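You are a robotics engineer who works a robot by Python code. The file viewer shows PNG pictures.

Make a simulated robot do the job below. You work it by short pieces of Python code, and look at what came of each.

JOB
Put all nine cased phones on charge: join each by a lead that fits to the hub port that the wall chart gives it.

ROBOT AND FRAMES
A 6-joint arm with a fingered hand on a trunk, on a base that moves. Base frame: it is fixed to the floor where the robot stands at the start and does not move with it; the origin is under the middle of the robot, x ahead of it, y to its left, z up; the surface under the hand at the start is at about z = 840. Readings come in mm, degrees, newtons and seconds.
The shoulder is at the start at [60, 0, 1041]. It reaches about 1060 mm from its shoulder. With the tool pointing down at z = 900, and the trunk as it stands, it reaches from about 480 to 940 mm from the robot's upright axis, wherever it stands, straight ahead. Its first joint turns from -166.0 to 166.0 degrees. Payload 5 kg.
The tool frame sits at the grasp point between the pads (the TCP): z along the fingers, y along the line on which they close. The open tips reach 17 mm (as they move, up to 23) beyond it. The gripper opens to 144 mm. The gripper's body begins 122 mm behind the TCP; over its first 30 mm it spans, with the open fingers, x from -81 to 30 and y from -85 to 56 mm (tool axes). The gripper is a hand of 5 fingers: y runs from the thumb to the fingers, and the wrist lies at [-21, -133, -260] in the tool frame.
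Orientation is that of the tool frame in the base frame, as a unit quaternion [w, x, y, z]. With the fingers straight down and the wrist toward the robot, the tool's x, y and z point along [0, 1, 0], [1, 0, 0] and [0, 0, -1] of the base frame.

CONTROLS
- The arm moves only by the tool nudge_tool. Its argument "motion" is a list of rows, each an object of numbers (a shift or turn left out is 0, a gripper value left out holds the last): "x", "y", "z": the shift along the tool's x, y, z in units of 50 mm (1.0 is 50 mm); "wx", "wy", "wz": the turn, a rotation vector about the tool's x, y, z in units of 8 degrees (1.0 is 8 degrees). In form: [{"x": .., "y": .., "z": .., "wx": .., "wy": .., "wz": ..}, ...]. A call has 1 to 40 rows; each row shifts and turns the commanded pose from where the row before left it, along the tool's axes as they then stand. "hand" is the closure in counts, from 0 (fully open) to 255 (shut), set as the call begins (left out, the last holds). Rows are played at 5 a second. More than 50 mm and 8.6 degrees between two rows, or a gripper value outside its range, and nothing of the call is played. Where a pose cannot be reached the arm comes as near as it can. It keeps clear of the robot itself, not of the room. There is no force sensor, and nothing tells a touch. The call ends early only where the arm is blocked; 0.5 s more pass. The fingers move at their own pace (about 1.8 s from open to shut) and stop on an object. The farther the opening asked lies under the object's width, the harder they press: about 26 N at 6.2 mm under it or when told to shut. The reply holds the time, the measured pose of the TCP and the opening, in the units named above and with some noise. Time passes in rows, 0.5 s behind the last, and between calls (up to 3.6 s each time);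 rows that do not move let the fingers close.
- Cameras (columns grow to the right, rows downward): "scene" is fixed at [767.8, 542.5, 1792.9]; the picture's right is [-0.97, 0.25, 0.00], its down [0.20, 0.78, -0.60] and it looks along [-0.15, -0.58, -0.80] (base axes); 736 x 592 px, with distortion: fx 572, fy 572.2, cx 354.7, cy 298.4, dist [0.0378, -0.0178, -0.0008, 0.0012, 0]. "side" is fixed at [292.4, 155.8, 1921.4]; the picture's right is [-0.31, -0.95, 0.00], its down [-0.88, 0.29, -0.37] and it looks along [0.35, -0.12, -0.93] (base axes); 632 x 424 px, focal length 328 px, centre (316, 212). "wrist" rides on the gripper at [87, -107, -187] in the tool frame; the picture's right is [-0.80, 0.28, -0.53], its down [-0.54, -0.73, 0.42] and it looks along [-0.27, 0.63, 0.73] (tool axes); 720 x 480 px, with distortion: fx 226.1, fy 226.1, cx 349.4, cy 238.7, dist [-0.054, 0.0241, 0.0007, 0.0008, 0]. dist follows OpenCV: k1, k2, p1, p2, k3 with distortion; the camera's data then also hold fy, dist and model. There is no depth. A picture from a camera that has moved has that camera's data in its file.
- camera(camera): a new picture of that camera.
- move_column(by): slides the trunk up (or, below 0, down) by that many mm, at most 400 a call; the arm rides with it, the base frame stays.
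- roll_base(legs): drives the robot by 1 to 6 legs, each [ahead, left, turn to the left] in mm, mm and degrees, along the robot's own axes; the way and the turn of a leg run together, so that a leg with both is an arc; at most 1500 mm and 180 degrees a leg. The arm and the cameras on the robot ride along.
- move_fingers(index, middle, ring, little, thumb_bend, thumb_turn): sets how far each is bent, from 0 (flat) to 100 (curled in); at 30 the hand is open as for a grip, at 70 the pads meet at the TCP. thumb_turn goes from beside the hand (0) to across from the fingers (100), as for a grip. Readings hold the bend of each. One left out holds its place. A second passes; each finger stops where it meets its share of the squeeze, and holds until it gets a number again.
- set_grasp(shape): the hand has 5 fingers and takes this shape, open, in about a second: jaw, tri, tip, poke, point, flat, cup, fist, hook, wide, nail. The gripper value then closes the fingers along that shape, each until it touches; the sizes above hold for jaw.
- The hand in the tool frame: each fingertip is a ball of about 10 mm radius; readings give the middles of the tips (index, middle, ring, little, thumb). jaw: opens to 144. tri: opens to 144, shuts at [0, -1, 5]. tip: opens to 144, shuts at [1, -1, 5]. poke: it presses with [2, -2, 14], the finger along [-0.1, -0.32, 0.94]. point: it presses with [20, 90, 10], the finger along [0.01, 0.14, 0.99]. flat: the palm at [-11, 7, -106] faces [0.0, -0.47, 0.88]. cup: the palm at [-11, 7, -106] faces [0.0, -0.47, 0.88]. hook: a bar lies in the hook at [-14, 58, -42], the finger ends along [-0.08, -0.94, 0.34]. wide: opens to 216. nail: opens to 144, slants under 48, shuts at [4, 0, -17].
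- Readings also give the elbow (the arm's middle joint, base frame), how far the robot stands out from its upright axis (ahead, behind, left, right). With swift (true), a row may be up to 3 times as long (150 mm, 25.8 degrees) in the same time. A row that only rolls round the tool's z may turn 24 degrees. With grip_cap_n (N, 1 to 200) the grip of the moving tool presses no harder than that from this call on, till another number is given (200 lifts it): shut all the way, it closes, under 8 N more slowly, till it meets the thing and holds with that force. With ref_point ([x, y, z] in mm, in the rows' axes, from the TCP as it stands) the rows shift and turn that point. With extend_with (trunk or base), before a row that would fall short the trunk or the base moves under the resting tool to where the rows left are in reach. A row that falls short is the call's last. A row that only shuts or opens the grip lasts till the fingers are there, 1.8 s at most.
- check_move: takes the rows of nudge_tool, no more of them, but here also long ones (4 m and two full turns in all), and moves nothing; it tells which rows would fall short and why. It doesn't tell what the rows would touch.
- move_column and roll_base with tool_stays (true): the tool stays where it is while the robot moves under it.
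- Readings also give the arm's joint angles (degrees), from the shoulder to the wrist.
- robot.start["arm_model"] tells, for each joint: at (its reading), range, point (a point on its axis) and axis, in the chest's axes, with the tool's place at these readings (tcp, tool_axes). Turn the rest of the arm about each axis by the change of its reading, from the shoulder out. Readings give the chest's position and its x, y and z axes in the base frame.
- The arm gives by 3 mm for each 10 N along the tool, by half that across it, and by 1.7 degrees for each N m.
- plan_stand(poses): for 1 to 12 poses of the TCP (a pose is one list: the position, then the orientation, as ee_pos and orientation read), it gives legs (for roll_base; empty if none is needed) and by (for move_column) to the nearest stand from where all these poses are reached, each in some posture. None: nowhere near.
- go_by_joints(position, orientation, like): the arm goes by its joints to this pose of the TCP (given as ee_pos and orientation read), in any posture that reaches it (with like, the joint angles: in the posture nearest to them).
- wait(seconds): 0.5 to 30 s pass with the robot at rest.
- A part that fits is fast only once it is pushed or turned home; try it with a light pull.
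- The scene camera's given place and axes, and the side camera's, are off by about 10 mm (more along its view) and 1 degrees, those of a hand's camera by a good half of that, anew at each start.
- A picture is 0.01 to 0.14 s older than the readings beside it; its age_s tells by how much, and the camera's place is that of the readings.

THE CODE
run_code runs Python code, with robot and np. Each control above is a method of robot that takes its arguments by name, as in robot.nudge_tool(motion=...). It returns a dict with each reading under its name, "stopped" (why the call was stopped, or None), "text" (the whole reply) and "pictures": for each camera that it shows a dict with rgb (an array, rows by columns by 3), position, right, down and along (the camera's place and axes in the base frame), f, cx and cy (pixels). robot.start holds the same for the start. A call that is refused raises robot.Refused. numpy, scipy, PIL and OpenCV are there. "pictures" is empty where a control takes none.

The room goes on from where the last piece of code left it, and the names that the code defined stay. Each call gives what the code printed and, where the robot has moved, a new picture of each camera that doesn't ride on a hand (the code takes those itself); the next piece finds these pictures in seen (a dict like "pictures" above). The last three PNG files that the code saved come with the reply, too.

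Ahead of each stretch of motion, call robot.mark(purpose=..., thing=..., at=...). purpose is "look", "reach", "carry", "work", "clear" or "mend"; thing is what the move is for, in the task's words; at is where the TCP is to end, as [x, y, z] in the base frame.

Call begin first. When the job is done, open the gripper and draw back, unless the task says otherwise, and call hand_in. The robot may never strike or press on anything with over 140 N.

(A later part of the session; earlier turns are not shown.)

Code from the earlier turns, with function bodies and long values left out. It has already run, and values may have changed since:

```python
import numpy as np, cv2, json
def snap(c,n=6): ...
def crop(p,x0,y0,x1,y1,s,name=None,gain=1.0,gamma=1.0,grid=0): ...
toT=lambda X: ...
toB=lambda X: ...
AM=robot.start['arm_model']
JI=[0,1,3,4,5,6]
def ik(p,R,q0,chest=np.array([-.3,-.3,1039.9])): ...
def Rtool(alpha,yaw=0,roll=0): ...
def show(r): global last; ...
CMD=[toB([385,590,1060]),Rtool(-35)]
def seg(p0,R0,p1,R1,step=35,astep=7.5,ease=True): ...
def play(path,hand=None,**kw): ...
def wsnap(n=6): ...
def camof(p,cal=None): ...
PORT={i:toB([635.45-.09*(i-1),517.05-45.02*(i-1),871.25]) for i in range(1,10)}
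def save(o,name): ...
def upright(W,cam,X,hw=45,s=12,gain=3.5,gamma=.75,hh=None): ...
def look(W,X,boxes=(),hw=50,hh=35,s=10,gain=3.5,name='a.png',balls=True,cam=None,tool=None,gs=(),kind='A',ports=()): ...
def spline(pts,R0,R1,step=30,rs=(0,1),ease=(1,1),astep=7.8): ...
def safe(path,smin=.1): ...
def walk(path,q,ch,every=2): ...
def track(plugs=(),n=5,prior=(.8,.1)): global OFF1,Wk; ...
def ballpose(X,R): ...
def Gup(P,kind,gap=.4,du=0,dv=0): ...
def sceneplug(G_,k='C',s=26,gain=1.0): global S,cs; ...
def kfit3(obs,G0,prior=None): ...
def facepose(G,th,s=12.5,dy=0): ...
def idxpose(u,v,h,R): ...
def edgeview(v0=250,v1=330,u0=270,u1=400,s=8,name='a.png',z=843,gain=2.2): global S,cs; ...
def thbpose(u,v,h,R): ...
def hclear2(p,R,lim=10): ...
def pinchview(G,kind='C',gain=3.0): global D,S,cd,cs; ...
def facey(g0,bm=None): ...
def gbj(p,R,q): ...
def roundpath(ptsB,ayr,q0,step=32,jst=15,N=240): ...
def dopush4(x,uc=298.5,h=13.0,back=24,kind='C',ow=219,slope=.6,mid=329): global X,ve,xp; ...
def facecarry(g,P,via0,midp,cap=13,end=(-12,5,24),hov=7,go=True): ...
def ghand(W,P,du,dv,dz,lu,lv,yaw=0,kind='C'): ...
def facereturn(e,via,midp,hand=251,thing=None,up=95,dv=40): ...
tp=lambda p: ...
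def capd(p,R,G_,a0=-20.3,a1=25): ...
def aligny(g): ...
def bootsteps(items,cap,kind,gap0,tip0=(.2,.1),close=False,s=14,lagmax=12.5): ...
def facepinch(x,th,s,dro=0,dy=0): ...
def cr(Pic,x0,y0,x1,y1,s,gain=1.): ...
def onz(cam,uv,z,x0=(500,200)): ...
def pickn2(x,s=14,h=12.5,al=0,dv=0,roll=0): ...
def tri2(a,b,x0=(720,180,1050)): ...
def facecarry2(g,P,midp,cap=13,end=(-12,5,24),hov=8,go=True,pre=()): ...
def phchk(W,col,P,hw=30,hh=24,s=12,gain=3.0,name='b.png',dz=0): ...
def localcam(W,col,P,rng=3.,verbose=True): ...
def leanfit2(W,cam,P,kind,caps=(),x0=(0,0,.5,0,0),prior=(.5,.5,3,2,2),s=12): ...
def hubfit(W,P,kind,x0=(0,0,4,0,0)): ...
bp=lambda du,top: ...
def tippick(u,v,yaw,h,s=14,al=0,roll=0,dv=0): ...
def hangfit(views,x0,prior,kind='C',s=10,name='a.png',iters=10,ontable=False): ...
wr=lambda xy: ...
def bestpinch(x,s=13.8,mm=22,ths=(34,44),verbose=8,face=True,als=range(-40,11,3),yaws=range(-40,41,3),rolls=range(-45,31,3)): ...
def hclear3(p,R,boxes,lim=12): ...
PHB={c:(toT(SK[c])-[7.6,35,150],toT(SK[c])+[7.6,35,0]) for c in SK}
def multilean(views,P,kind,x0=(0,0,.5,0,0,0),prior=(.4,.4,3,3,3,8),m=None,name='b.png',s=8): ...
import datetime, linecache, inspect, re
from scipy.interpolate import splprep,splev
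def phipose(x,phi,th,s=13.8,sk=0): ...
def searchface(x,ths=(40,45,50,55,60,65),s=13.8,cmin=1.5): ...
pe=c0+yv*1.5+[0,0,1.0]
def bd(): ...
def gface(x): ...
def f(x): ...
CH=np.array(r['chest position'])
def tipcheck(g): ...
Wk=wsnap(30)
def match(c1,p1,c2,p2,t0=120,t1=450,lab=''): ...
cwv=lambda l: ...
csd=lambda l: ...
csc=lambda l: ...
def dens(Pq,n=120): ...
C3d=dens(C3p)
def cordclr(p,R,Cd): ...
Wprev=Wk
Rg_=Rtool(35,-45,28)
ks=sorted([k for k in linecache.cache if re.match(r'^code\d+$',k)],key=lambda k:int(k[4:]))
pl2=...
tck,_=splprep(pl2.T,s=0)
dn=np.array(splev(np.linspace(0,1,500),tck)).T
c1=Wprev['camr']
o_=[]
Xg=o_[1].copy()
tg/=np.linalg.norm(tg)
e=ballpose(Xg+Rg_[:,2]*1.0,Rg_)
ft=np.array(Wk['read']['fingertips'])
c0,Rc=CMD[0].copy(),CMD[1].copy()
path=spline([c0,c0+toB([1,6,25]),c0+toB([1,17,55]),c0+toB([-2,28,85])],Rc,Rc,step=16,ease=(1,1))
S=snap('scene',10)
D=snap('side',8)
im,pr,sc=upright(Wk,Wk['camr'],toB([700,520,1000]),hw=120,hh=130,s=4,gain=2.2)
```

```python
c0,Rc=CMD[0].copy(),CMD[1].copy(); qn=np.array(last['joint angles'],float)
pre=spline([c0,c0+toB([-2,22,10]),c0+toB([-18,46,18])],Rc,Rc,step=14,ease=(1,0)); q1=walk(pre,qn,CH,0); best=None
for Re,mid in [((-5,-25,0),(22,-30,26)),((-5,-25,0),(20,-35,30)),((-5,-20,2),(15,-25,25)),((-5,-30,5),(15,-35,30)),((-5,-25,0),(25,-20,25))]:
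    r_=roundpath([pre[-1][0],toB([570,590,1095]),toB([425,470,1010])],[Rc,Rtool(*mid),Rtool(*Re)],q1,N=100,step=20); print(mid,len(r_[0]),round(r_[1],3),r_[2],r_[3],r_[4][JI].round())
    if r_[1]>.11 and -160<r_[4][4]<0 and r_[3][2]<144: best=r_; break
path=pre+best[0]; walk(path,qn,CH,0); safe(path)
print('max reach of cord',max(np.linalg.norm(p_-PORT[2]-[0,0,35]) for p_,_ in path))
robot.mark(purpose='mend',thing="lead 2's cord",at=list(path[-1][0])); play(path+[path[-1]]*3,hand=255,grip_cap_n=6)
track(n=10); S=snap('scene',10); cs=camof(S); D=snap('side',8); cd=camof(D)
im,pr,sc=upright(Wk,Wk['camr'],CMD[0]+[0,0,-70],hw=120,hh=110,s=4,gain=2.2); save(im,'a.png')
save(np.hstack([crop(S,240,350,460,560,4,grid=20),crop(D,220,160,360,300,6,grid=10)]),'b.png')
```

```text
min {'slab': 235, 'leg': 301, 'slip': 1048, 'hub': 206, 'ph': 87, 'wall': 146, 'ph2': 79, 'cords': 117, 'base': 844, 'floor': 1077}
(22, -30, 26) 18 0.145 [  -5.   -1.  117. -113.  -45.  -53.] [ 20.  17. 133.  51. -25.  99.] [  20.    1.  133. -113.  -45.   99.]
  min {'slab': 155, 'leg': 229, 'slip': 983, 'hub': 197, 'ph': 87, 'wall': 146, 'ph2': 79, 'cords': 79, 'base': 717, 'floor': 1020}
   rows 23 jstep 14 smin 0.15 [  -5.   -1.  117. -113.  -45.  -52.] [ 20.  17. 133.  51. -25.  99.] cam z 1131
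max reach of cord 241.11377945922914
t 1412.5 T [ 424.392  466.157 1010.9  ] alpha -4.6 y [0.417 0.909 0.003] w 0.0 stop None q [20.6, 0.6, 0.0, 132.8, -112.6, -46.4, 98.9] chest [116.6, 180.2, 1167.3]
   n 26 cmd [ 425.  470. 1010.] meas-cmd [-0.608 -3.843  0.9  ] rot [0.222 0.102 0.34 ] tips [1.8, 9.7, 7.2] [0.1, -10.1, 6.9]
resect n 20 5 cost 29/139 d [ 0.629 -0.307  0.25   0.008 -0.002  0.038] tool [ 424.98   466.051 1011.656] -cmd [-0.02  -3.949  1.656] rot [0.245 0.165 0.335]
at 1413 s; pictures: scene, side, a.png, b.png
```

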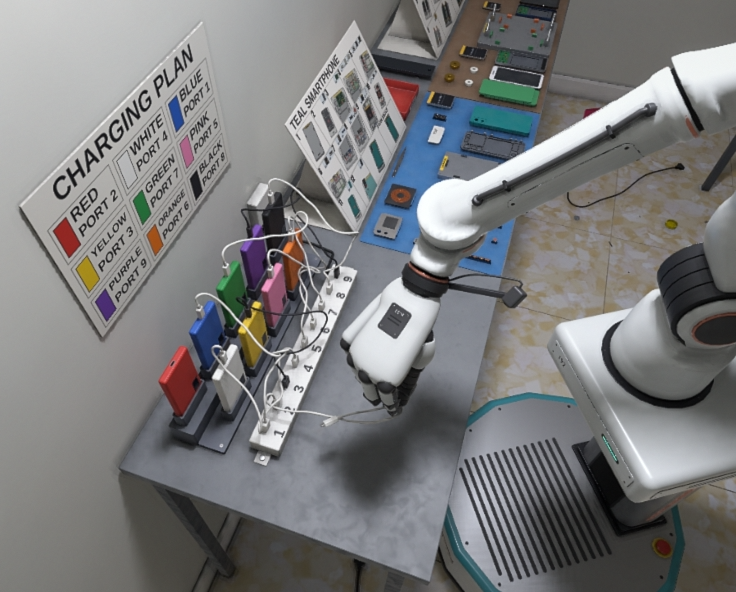

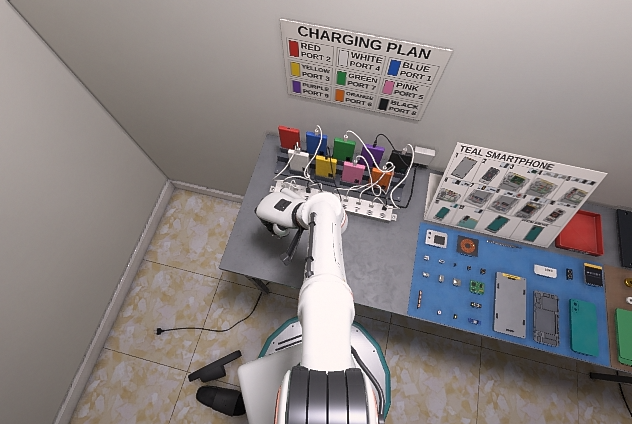

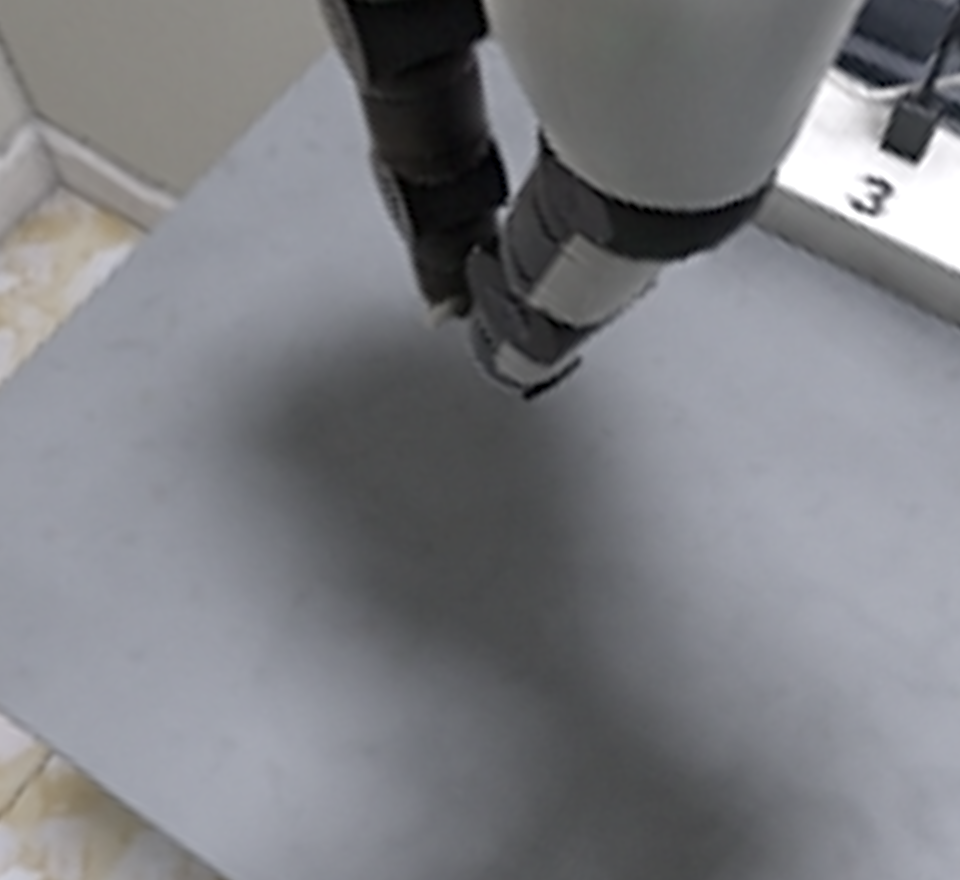

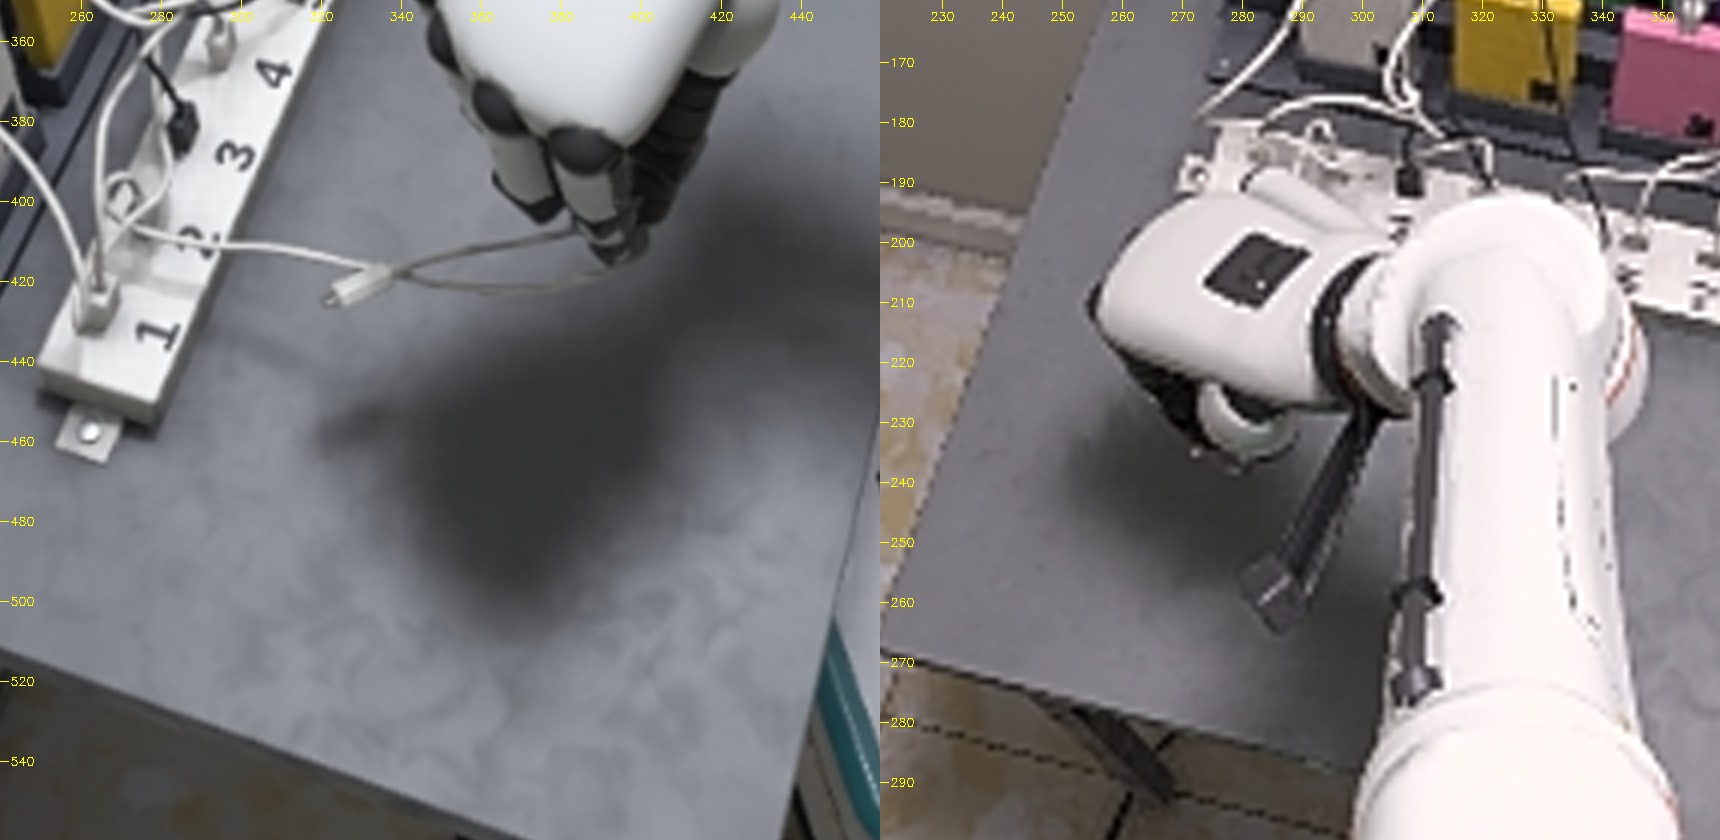

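```python
c0,Rc=CMD[0].copy(),CMD[1].copy(); qn=np.array(last['joint angles'],float); print(np.array(AM['range'])[JI])
for yw in (-95,-90,-85,-80,-75,-70,-65,-60):
    Re=Rtool(-4,yw,0); path=spline([c0,toB([436,482,992]),toB([436,500,935]),toB([428,520,872])],Rc,Re,step=13,rs=(0,.62),ease=(1,1))
    q=qn.copy(); mx=0; sm=9
    for p_,R_ in path: q,e_,s_=ik(p_,R_,q,CH); mx=max(mx,q[JI][5]); sm=min(sm,s_)
    print(yw,q[JI].round(),round(mx),round(sm,2))
    if mx<np.array(AM['range'])[JI][5,1]-6 and sm>.11: break
walk(path,qn,CH,0); safe(path)
robot.mark(purpose='mend',thing="lead 2's cord",at=list(path[-1][0])); play(path+[path[-1]]*2,hand=255,grip_cap_n=6)
track(n=8); S=snap('scene',10); cs=camof(S); D=snap('side',8); cd=camof(D)
save(Wk['rgb'],'a.png')
save(np.hstack([crop(S,240,330,480,560,4,grid=20),crop(D,220,160,360,300,6.572,grid=10)[:920]]),'b.png')
```

```text
[[-164.  164.]
 [ -84.  118.]
 [   2.  147.]
 [-164.  164.]
 [-164.  164.]
 [-172.  172.]]
-95 [ -12.   18.  139. -109.   30.  140.] 140 0.01
-90 [ -11.   18.  140. -117.   27.  143.] 143 0.01
-85 [  -9.   17.  141. -126.   24.  148.] 148 0.01
-80 [ -7.  17. 141.  55. -22. -16.] 103 0.02
-75 [ -5.  17. 142.  42. -20. -10.] 102 0.02
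-70 [ -2.  17. 142.  27. -19.  -2.] 101 0.03
-65 [ -0.  17. 142.  11. -18.   7.] 100 0.04
-60 [  2.  17. 141.  -5. -18.  17.] 99 0.06
  min {'slab': 16, 'leg': 99, 'slip': 857, 'hub': 102, 'ph': 167, 'wall': 317, 'ph2': 219, 'cords': 0, 'base': 593, 'floor': 882}
   rows 15 jstep 31 smin 0.05 [   1.    1.  133. -113.  -43.   17.] [ 19.  17. 142.  -5.  -8. 100.] cam z 1065
Traceback (most recent call last):
  File "code860", line 8, in <module>
    walk(path,qn,CH,0); safe(path)
                        ~~~~^^^^^^
  File "code235", line 11, in safe
    assert sm>smin,'singular'
           ^^^^^^^
AssertionError: singular
at 1413 s; pictures: none, as the robot has not moved
```

```python
best=None
for Re,mid in [((20,-90,5),(25,-50,22)),((25,-90,5),(30,-50,24)),((25,-88,0),(32,-45,22)),((30,-88,5),(35,-45,28)),((30,-88,0),(38,-45,20))]:
  for up in (0,20):
    r_=roundpath([c0,toB([462+up,510,990]),toB([452+up,540,935])],[Rc,Rtool(*mid),Rtool(*Re)],qn,N=90,step=16); print(mid,len(r_[0]),round(r_[1],3),r_[2],r_[3],r_[4][JI].round())
    if r_[1]>.11 and r_[3][2]<144 and r_[3][3]<158: best=r_; break
  if best: break
pe=best[0][-1]; path=best[0]+seg(pe[0],pe[1],pe[0]+toB([-6,12,-62]),pe[1],step=16); walk(path,qn,CH,0); safe(path)
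print('max reach of cord',max(np.linalg.norm(p_-PORT[2]-[0,0,35]) for p_,_ in path),hclear2(*path[-1],lim=25))
robot.mark(purpose='mend',thing="lead 2's cord",at=list(path[-1][0])); play(path+[path[-1]]*2,hand=255,grip_cap_n=6)
track(n=8); S=snap('scene',10); cs=camof(S); D=snap('side',8); cd=camof(D)
save(Wk['rgb'],'a.png')
save(np.hstack([crop(S,240,330,480,560,4,grid=20),crop(D,220,160,360,300,6.572,grid=10)[:920]]),'b.png')
```

```text
(25, -50, 22) 20 0.097 [ -23.   -7.  123. -113.  -58.  -62.] [ 20.  21. 153. 127. -17.  99.] [-23.  21. 123. 127. -58. -62.]
(25, -50, 22) 20 0.101 [ -21.   -5.  121. -113.  -57.  -64.] [ 20.  23. 150. 126. -18.  99.] [-21.  23. 121. 126. -57. -64.]
(30, -50, 24) 21 0.092 [ -25.   -8.  119. -113.  -63.  -64.] [ 20.  24. 154. 131. -16.  99.] [-24.  24. 119. 131. -63. -64.]
(30, -50, 24) 21 0.096 [ -23.   -6.  117. -113.  -63.  -66.] [ 20.  26. 152. 130. -17.  99.] [-22.  26. 117. 130. -63. -66.]
(32, -45, 22) 21 0.097 [ -24.   -8.  118. -113.  -60.  -74.] [ 20.  23. 154. 135. -17.  99.] [-22.  23. 118. 135. -60. -74.]
(32, -45, 22) 21 0.101 [ -21.   -6.  116. -113.  -59.  -76.] [ 20.  25. 152. 134. -18.  99.] [-20.  25. 116. 134. -59. -76.]
(35, -45, 28) 22 0.113 [ -27.   -8.  117. -113.  -73.  -66.] [ 20.  27. 156. 133. -20.  99.] [-25.  27. 117. 133. -68. -66.]
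(35, -45, 28) 21 0.116 [ -25.   -6.  115. -113.  -71.  -68.] [ 20.  28. 154. 132. -21.  99.] [-23.  28. 115. 132. -67. -68.]
(38, -45, 20) 22 0.074 [ -26.   -8.  115. -113.  -66.  -74.] [ 20.  26. 153. 138. -13.  99.] [-23.  26. 115. 138. -66. -74.]
(38, -45, 20) 22 0.078 [ -24.   -6.  113. -113.  -65.  -76.] [ 20.  28. 151. 137. -14.  99.] [-22.  28. 113. 137. -65. -76.]
Traceback (most recent call last):
  File "code861", line 7, in <module>
    pe=best[0][-1]; path=best[0]+seg(pe[0],pe[1],pe[0]+toB([-6,12,-62]),pe[1],step=16); walk(path,qn,CH,0); safe(path)
       ~~~~^^^
TypeError: 'NoneType' object is not subscriptable
at 1413 s; pictures: none, as the robot has not moved
```

```python
keys=[((425,470,1010),(-5,-25,0)),((455,468,1045),(12,5,0)),((470,468,1060),(25,45,0)),((470,470,1060),(25,90,0)),((455,480,1035),(20,135,0)),((432,490,985),(12,168,0))]
r_=roundpath([c0]+[toB(k_[0]) for k_ in keys[1:]],[Rc]+[Rtool(*k_[1]) for k_ in keys[1:]],qn,N=160,step=20); path=r_[0]; print(len(path),r_[1:4])
walk(path,qn,CH,3)
print('max reach of cord',max(np.linalg.norm(p_-PORT[2]-[0,0,35]) for p_,_ in path))
q=r_[4]
for yw in (150,168,180):
    e=(toB([400,500,862]),Rtool(0,yw,0)); print(yw,ik(*e,q,CH)[0][JI].round(),ik(*e,q,CH)[1:],hclear2(*e,lim=30))
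```

```text
31 (np.float64(0.26397834777091383), array([  -7.,    0.,   83., -158., -132.,   -2.]), array([  25.,   34.,  133., -110.,  -45.,   99.]))
   0 [ 430.  470. 1016.] [  20.    1.  132. -113.  -47.   96.] e0.00 s0.30 st3 {'cords': 92}
   3 [ 446.  469. 1034.] [  20.    0.  129. -115.  -52.   85.] e0.00 s0.33 st4 {'cords': 91}
   6 [ 459.  468. 1049.] [  21.    1.  126. -114.  -59.   69.] e0.00 s0.37 st6 {'cords': 93}
   9 [ 466.  468. 1057.] [  24.    5.  122. -110.  -72.   53.] e0.00 s0.42 st5 {'cords': 96}
   12 [ 471.  468. 1061.] [  25.   12.  113. -110.  -87.   43.] e0.00 s0.41 st6 {'cords': 98}
   15 [ 472.  468. 1062.] [  23.   20.  102. -111. -105.   40.] e0.00 s0.37 st6 {'cords': 99}
   18 [ 469.  471. 1059.] [  19.   27.   91. -113. -120.   38.] e0.00 s0.32 st5 {'cords': 97}
   21 [ 464.  475. 1050.] [  13.   32.   84. -118. -130.   33.] e0.00 s0.27 st3 {'cords': 92}
   24 [ 455.  480. 1035.] [   6.   34.   83. -128. -131.   22.] e0.00 s0.27 st4 {'cords': 85}
   27 [ 444.  485. 1011.] [  -1.   33.   87. -144. -122.    9.] e0.00 s0.31 st5 {'cords': 77}
   30 [432. 490. 985.] [  -7.   31.   94. -158. -111.   -2.] e0.00 s0.35 st5 {'cords': 76}
  min {'slab': 130, 'leg': 199, 'slip': 961, 'hub': 189, 'ph': 161, 'wall': 173, 'ph2': 165, 'cords': 75, 'base': 697, 'floor': 994}
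max reach of cord 232.88223138368812
150 [ -11.   40.  100. -164.  -90.   16.] (np.float64(6.449440320497366e-05), np.float64(0.3706140425297901)) {16: 7.4, 17: 6.9, 18: 17.7, 19: 15.2, 20: 24.7}
168 [ -14.   38.  105. -175.  -84.    5.] (np.float64(4.436718402726525e-06), np.float64(0.3860336024678266)) {16: 7.4, 17: 6.9, 18: 17.7, 19: 15.2, 20: 24.7}
180 [ -17.   35.  109. -183.  -79.   -1.] (np.float64(7.781238857646521e-05), np.float64(0.39685728229704753)) {16: 7.4, 17: 6.9, 18: 17.7, 19: 15.2, 20: 24.7}
at 1413 s; pictures: none, as the robot has not moved
```

```python
keys=[((425,470,1010),(-5,-25,0)),((455,468,1045),(14,5,0)),((468,468,1060),(26,42,0)),((468,470,1060),(26,82,0)),((452,476,1035),(20,118,0)),((428,482,985),(10,146,0))]
r_=roundpath([c0]+[toB(k_[0]) for k_ in keys[1:]],[Rc]+[Rtool(*k_[1]) for k_ in keys[1:]],qn,N=160,step=20); path=r_[0]; print(len(path),r_[1:4])
for al in (-15,0,15):
    for ro in (-15,0,15):
        e=(toB([400,490,865]),Rtool(al,150,ro)); print(al,ro,ik(*e,r_[4],CH)[0][JI].round())
safe(path)
robot.mark(purpose='mend',thing="lead 2's cord",at=list(path[-1][0])); play(path+[path[-1]]*3,hand=255,grip_cap_n=6)
Wk=wsnap(8); S=snap('scene',10); cs=camof(S); D=snap('side',8); cd=camof(D)
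save(crop(Wk,150,100,600,480,2.4,gain=1.6),'a.png')
save(np.hstack([crop(S,240,330,480,560,4,grid=20),crop(D,220,160,360,300,6.572,grid=10)[:920]]),'b.png')
```

```text
28 (np.float64(0.2919655551722238), array([  -2.,   -1.,   87., -148., -126.,   14.]), array([  26.,   32.,  133., -109.,  -45.,   99.]))
-15 -15 [ -15.   29.  119. -183.  -64.   27.]
-15 0 [ -17.   39.  105. -174.  -86.   32.]
-15 15 [ -18.   50.   91. -164. -109.   38.]
0 -15 [  -7.   28.  116. -171.  -67.    4.]
0 0 [ -10.   39.  102. -164.  -89.   15.]
0 15 [ -12.   51.   87. -155. -113.   27.]
15 -15 [   0.   32.  110. -159.  -75.  -13.]
15 0 [  -3.   42.   97. -154.  -97.    2.]
15 15 [  -6.   54.   82. -144. -121.   19.]
   rows 28 jstep 6 smin 0.29 [  -2.   -1.   87. -148. -126.   15.] [  25.   32.  132. -109.  -47.   96.] cam z 1154
t 1419.0 T [428.949 478.631 986.7  ] alpha -8.5 y [-0.556 -0.831 -0.001] w 0.0 stop None q [-1.9, 31.2, 0.0, 94.0, -147.9, -113.3, 13.8] chest [116.7, 180.7, 1168.6]
   n 31 cmd [428. 482. 985.] meas-cmd [ 0.949 -3.369  1.7  ] rot [0.132 0.137 0.239] tips [1.8, 9.7, 7.2] [1.7, -9.3, 5.8]
at 1420 s; pictures: scene, side, a.png, b.png
```

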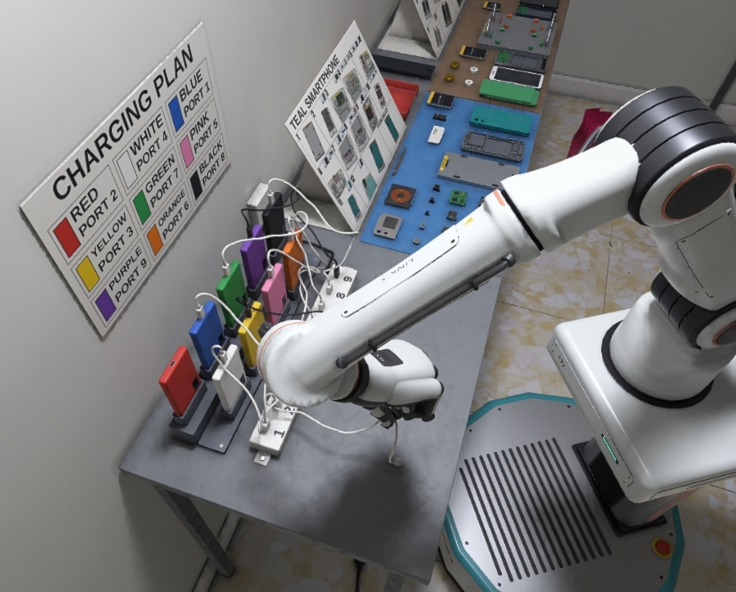

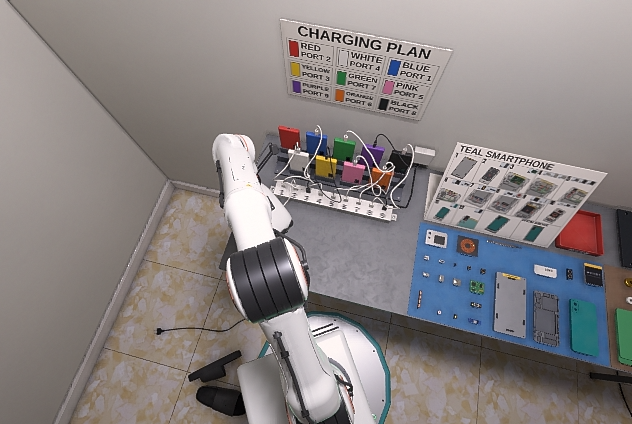

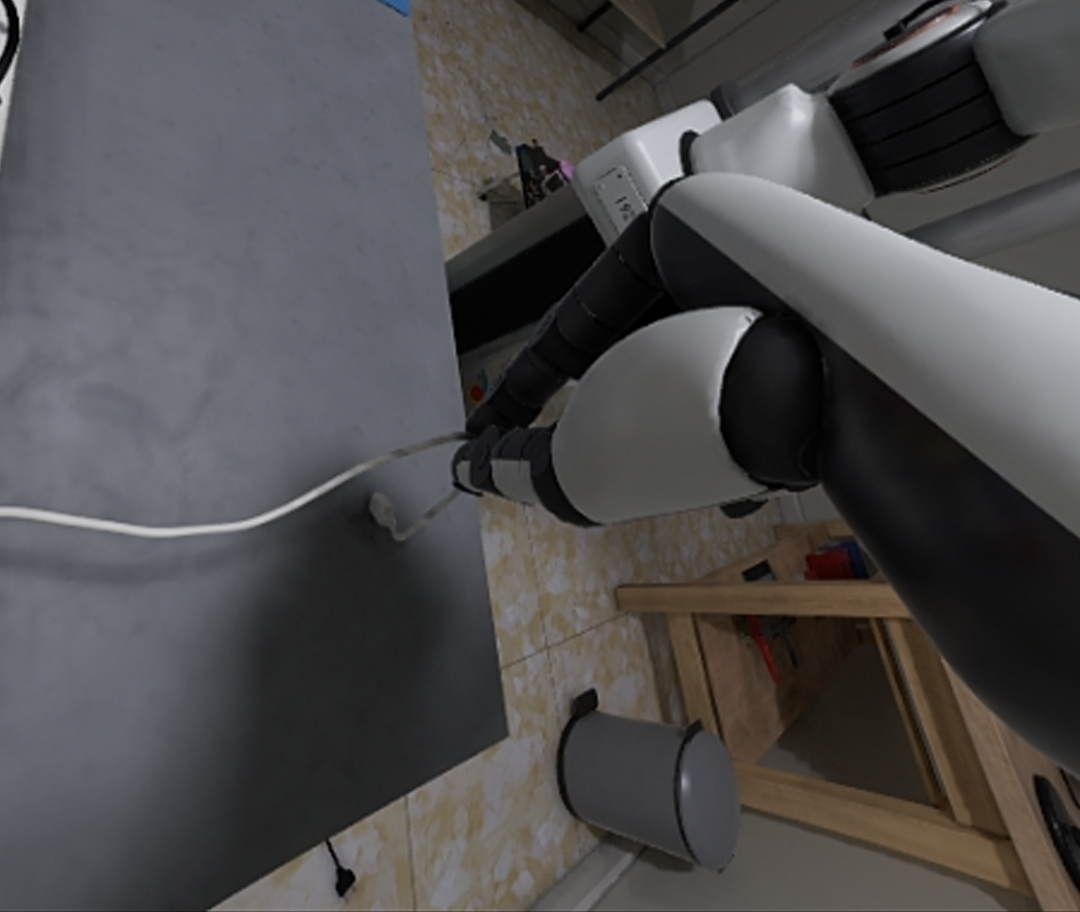

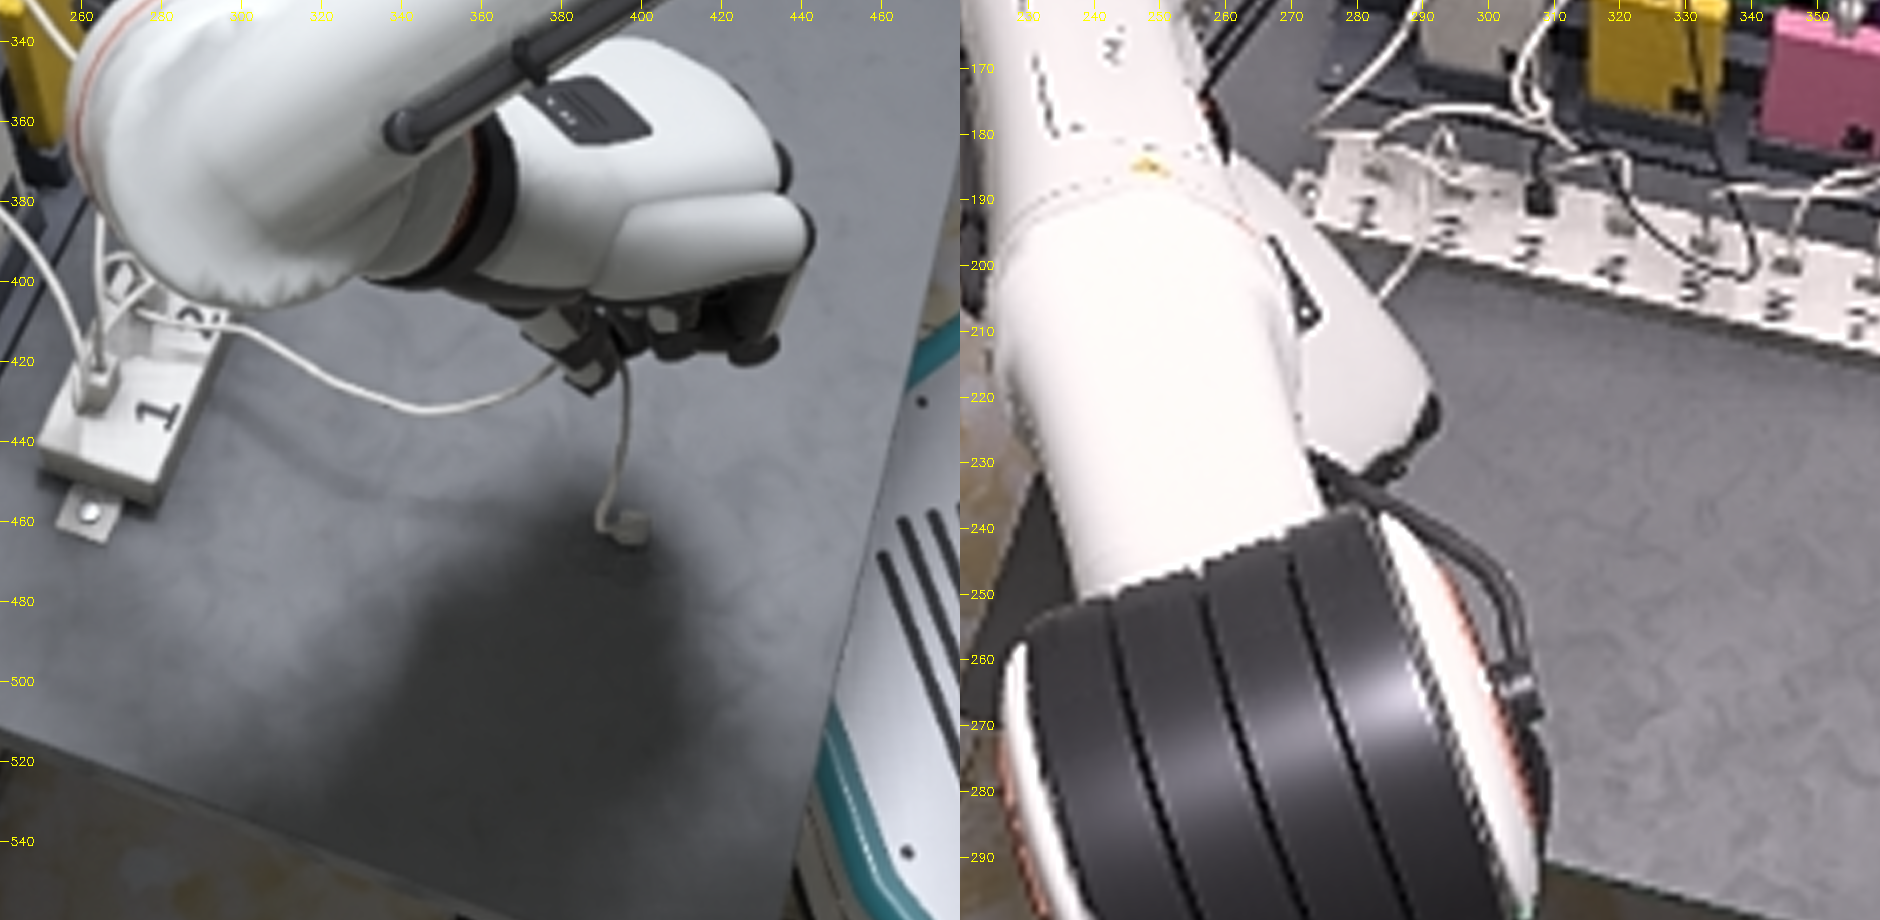

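```python
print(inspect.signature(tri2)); cwk=camof(Wk)
def tri(c1,u1,c2,u2):
    A=np.zeros((3,3)); b=np.zeros(3)
    for c_,u_ in ((c1,u1),(c2,u2)):
        d=np.ravel(c_.ray(np.array(u_,float))); d/=np.linalg.norm(d); M=np.eye(3)-np.outer(d,d); A+=M; b+=M@c_.pos
    X=np.linalg.solve(A,b); return X,np.linalg.norm(np.ravel(c1.proj(X))-u1).round(1)
w_=lambda p:(np.array(p)+.5)/2.4+[150,100]-.5; s4=lambda p:(np.array(p)+.5)/4+[240,330]-.5
for nm,a,b in (('kink',(401,537),(600,520)),('rear',(390,520),(620,525)),('front',(377,499),(640,532)),('mid cord',(432,513),(622,440))):
    X,r_=tri(cwk,w_(a),cs,s4(b)); print(nm,toT(X).round(),r_)
save(np.hstack([crop(Wk,290,285,350,340,14,gain=2.6,grid=10),crop(S,375,440,420,481,18.78,gain=1.6,grid=5)[:770]]),'a.png')
```

```text
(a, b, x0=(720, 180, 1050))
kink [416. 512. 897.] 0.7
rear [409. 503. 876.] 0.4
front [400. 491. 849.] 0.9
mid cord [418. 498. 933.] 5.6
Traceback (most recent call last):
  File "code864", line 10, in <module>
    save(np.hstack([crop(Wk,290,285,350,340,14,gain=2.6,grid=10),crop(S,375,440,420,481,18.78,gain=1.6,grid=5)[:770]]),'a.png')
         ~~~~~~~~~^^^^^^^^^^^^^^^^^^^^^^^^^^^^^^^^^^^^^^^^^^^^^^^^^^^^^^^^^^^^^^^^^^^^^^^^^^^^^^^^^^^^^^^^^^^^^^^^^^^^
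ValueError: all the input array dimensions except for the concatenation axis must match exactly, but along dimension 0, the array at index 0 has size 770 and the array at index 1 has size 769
at 1420 s; pictures: none, as the robot has not moved
```

```python
c0,Rc=CMD[0].copy(),CMD[1].copy(); qn=np.array(last['joint angles'],float); Re=Rtool(4,146,8)
path=spline([c0,toB([440,481,955]),toB([462,478,910]),toB([486,474,870])],Rc,Re,step=15,ease=(1,1))
print(cordclr(*path[-1],C3d),hclear3(*path[-1],PHB,lim=60)); walk(path,qn,CH,0); safe(path)
robot.mark(purpose='mend',thing="lead 2's cord",at=list(path[-1][0])); play(path,hand=255,grip_cap_n=6)
c1=CMD[0].copy(); play([(c1,Re)]*2,hand=212)
up=spline([c1,c1+toB([-2,0,25]),c1+toB([-12,0,65])],Re,Re,step=22,ease=(1,0))
r_=roundpath([up[-1][0],toB([440,470,975]),toB([415,450,965])],[Re,Rtool(0,110,5),Rtool(0,60,0)],ik(*up[-1],np.array(last['joint angles'],float),CH)[0],N=80,step=22)
safe(up+r_[0]); robot.mark(purpose='clear',thing="lead 2's cord",at=list(r_[0][-1][0])); play(up+r_[0],hand=212)
track(n=10); S=snap('scene',12); cs=camof(S); D=snap('side',8); cd=camof(D)
save(crop(Wk,100,100,500,480,3,gain=1.8,grid=20),'a.png')
save(crop(S,240,330,480,560,5,grid=20,gain=1.3),'b.png')
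```

```text
(14, 40.4) {'white': (14, 46.9), 'whiteplug': (14, 48.2)}
  min {'slab': 14, 'leg': 161, 'slip': 886, 'hub': 69, 'ph': 40, 'wall': 184, 'ph2': 85, 'cords': -28, 'base': 600, 'floor': 875}
   rows 12 jstep 2 smin 0.29 [  -2.   33.   77. -154. -114.   14.] [  -2.   53.   93. -148. -112.   19.] cam z 1034
t 1422.4 T [485.83  470.041 871.1  ] alpha -8.1 y [-0.549 -0.824  0.14 ] w 0.0 stop None q [-1.9, 52.8, 0.0, 78.2, -154.4, -113.8, 18.9] chest [116.9, 180.7, 1168.6]
   n 12 cmd [486. 474. 870.] meas-cmd [-0.17  -3.959  1.1  ] rot [0.138 0.301 0.309] tips [1.8, 9.7, 7.2] [1.7, -9.3, 5.8]
t 1423.6 T [485.781 470.485 871.1  ] alpha -7.8 y [-0.551 -0.823  0.139] w 25.2 stop None q [-1.9, 52.6, 0.0, 78.4, -154.6, -113.3, 18.9] chest [117.0, 180.7, 1168.6]
   n 2 cmd [486. 474. 870.] meas-cmd [-0.219 -3.515  1.1  ] rot [ 0.007 -0.044  0.172] tips [1.5, 23.1, 6.6] [0.0, -23.9, 4.6]
   rows 17 jstep 5 smin 0.29 [  -3.   25.   78. -154. -123.   20.] [  15.   52.  107. -126.  -91.   61.] cam z 1045
t 1427.4 T [415.235 446.065 965.5  ] alpha -0.2 y [-0.865  0.502  0.002] w 24.4 stop None q [15.9, 24.6, 0.0, 107.8, -125.9, -91.2, 60.8] chest [116.2, 180.3, 1168.6]
   n 17 cmd [415. 450. 965.] meas-cmd [ 0.235 -3.935  0.5  ] rot [-0.004  0.162 -0.151] tips [0.5, 21.6, 6.0] [0.0, -23.9, 4.6]
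resect n 7 0 cost 3/20 d [ 0.006  0.15  -0.037 -0.071  0.015 -0.006] tool [414.864 445.001 966.145] -cmd [-0.136 -4.999  1.145] rot [ 0.015  0.051 -0.093]
at 1427 s; pictures: scene, side, a.png, b.png
```

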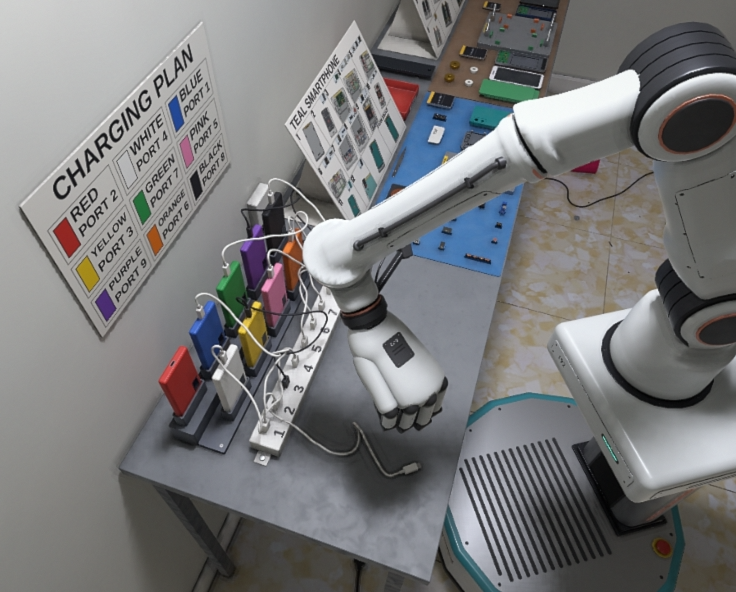

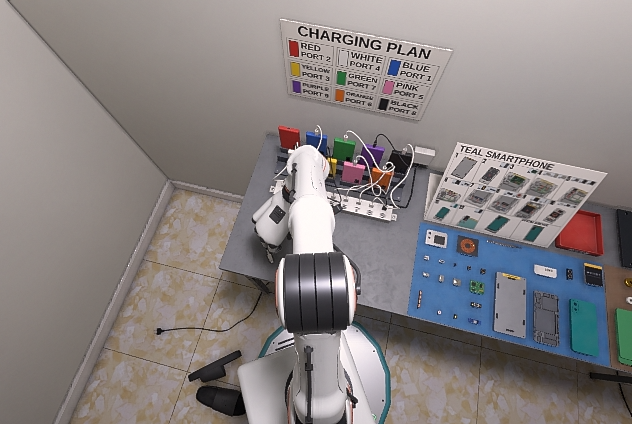

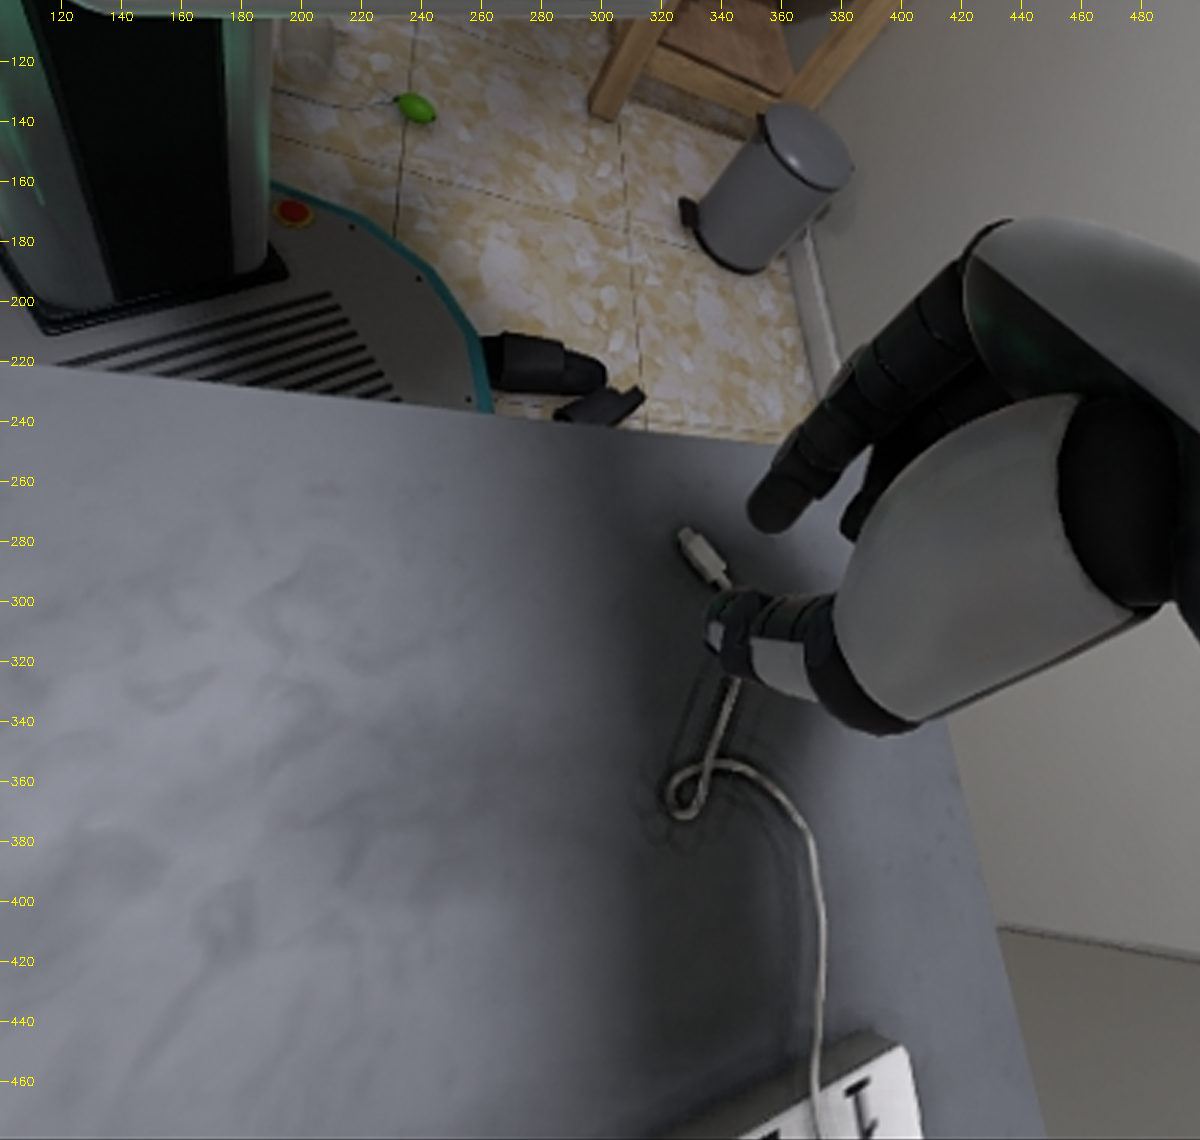

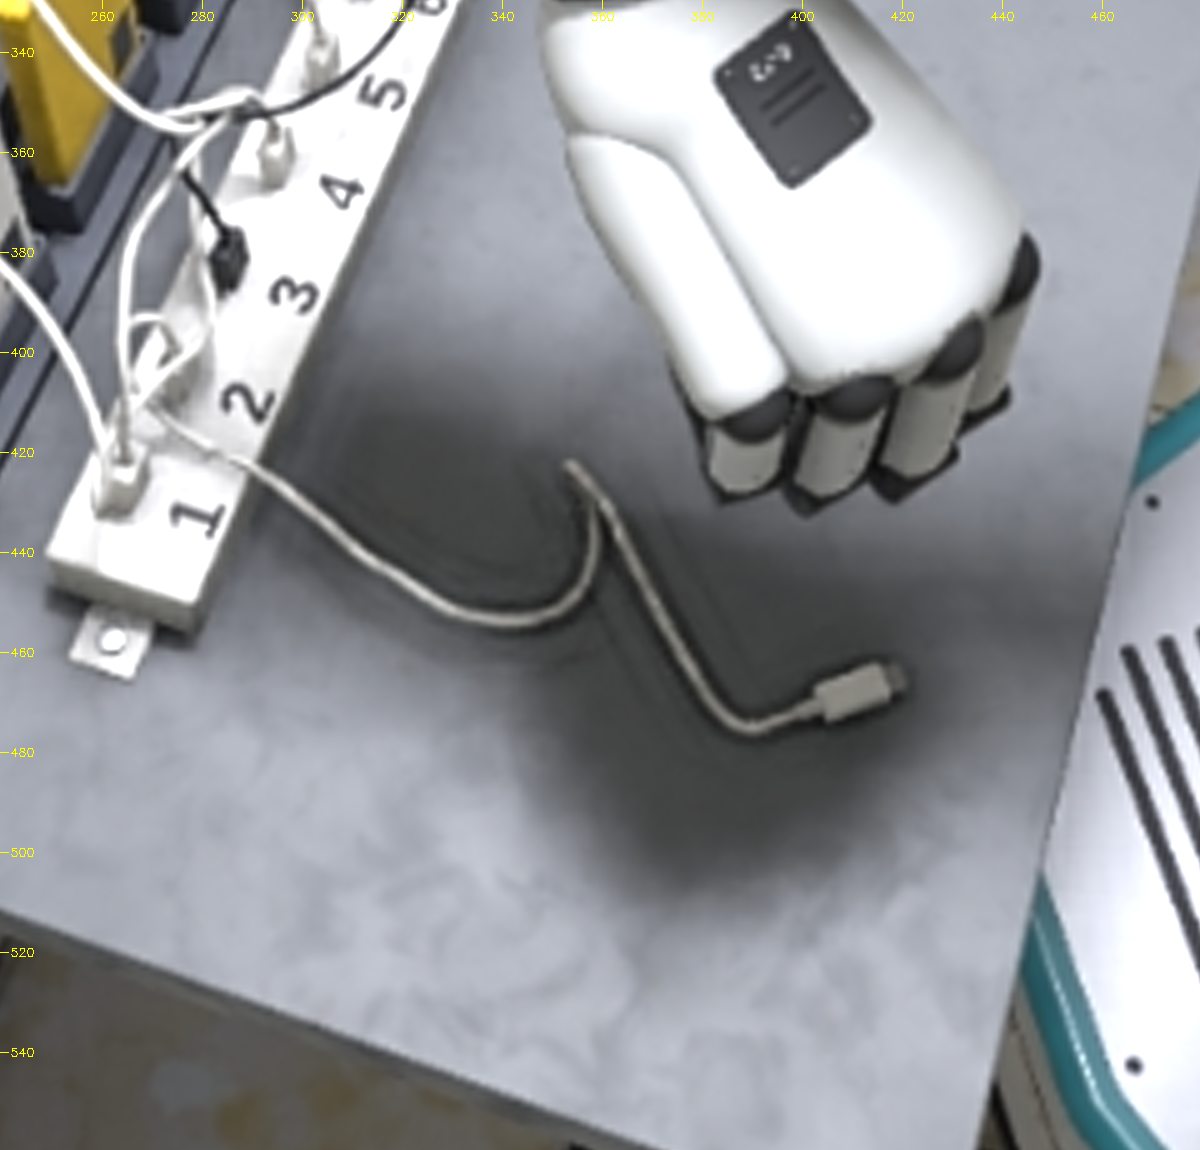

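```python
hy=[k for k in ks if "pickn2(" in ''.join(linecache.cache[k][2])]; print(hy)
i0=ks.index(hy[-1])
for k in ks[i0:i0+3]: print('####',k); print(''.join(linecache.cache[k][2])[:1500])
s5=lambda p:(np.array(p)+.5)/5+[240,330]-.5
a_=cs.onz(s5((820,702)),845); b_=cs.onz(s5((886,682)),845); a_,b_=toT(np.ravel(a_)),toT(np.ravel(b_)); print(a_,b_)
c_=(a_+b_)/2; yw=np.degrees(np.arctan2(*(a_-b_)[[1,0]]))
xT=hangfit([(Wk,Wk['camr']),(S,cs)],[c_[0],c_[1],844.3,0,yw,0],prior=(2,2,1,2,8,5),ontable=True,s=10)
```

```text
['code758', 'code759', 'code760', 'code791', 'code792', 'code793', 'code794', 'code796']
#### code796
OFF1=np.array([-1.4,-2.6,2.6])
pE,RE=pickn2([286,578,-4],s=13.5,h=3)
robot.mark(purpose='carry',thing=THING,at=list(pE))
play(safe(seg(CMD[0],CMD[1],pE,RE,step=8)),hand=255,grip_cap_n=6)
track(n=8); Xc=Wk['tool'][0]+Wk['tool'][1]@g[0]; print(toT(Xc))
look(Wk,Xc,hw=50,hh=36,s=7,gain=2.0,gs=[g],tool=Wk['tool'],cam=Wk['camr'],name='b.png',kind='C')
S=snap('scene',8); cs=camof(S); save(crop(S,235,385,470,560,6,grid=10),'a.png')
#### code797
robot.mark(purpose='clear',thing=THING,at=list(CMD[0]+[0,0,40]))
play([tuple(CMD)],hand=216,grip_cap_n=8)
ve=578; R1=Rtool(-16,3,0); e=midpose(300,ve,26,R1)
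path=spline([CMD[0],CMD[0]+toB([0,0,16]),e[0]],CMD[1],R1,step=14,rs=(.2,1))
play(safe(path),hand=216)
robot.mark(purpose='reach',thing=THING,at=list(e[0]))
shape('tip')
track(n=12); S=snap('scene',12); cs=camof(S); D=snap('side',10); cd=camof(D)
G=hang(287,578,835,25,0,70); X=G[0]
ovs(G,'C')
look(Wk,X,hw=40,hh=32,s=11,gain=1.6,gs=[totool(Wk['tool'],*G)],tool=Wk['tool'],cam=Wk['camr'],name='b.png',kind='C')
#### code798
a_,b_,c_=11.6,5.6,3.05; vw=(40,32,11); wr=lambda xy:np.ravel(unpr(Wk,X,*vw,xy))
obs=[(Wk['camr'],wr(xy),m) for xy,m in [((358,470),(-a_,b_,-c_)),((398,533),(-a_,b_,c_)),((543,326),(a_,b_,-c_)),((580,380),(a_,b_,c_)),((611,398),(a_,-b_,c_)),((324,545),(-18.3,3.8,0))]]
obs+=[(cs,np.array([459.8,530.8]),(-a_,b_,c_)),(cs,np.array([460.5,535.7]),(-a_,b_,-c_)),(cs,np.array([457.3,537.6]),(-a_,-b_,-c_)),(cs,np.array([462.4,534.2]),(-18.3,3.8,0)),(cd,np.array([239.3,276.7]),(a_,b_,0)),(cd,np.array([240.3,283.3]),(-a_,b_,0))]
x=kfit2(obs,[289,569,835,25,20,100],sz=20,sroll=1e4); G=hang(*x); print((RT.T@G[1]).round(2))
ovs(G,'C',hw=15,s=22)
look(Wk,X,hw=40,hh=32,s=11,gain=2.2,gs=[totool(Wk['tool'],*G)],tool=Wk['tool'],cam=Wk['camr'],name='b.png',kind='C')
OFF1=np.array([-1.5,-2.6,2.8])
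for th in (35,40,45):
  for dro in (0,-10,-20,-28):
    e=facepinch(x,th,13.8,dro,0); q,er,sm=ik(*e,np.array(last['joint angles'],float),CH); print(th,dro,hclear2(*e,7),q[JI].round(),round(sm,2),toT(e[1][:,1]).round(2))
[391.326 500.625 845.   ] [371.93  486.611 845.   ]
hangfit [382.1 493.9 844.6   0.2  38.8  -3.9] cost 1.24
at 1427 s; pictures: a.png
```

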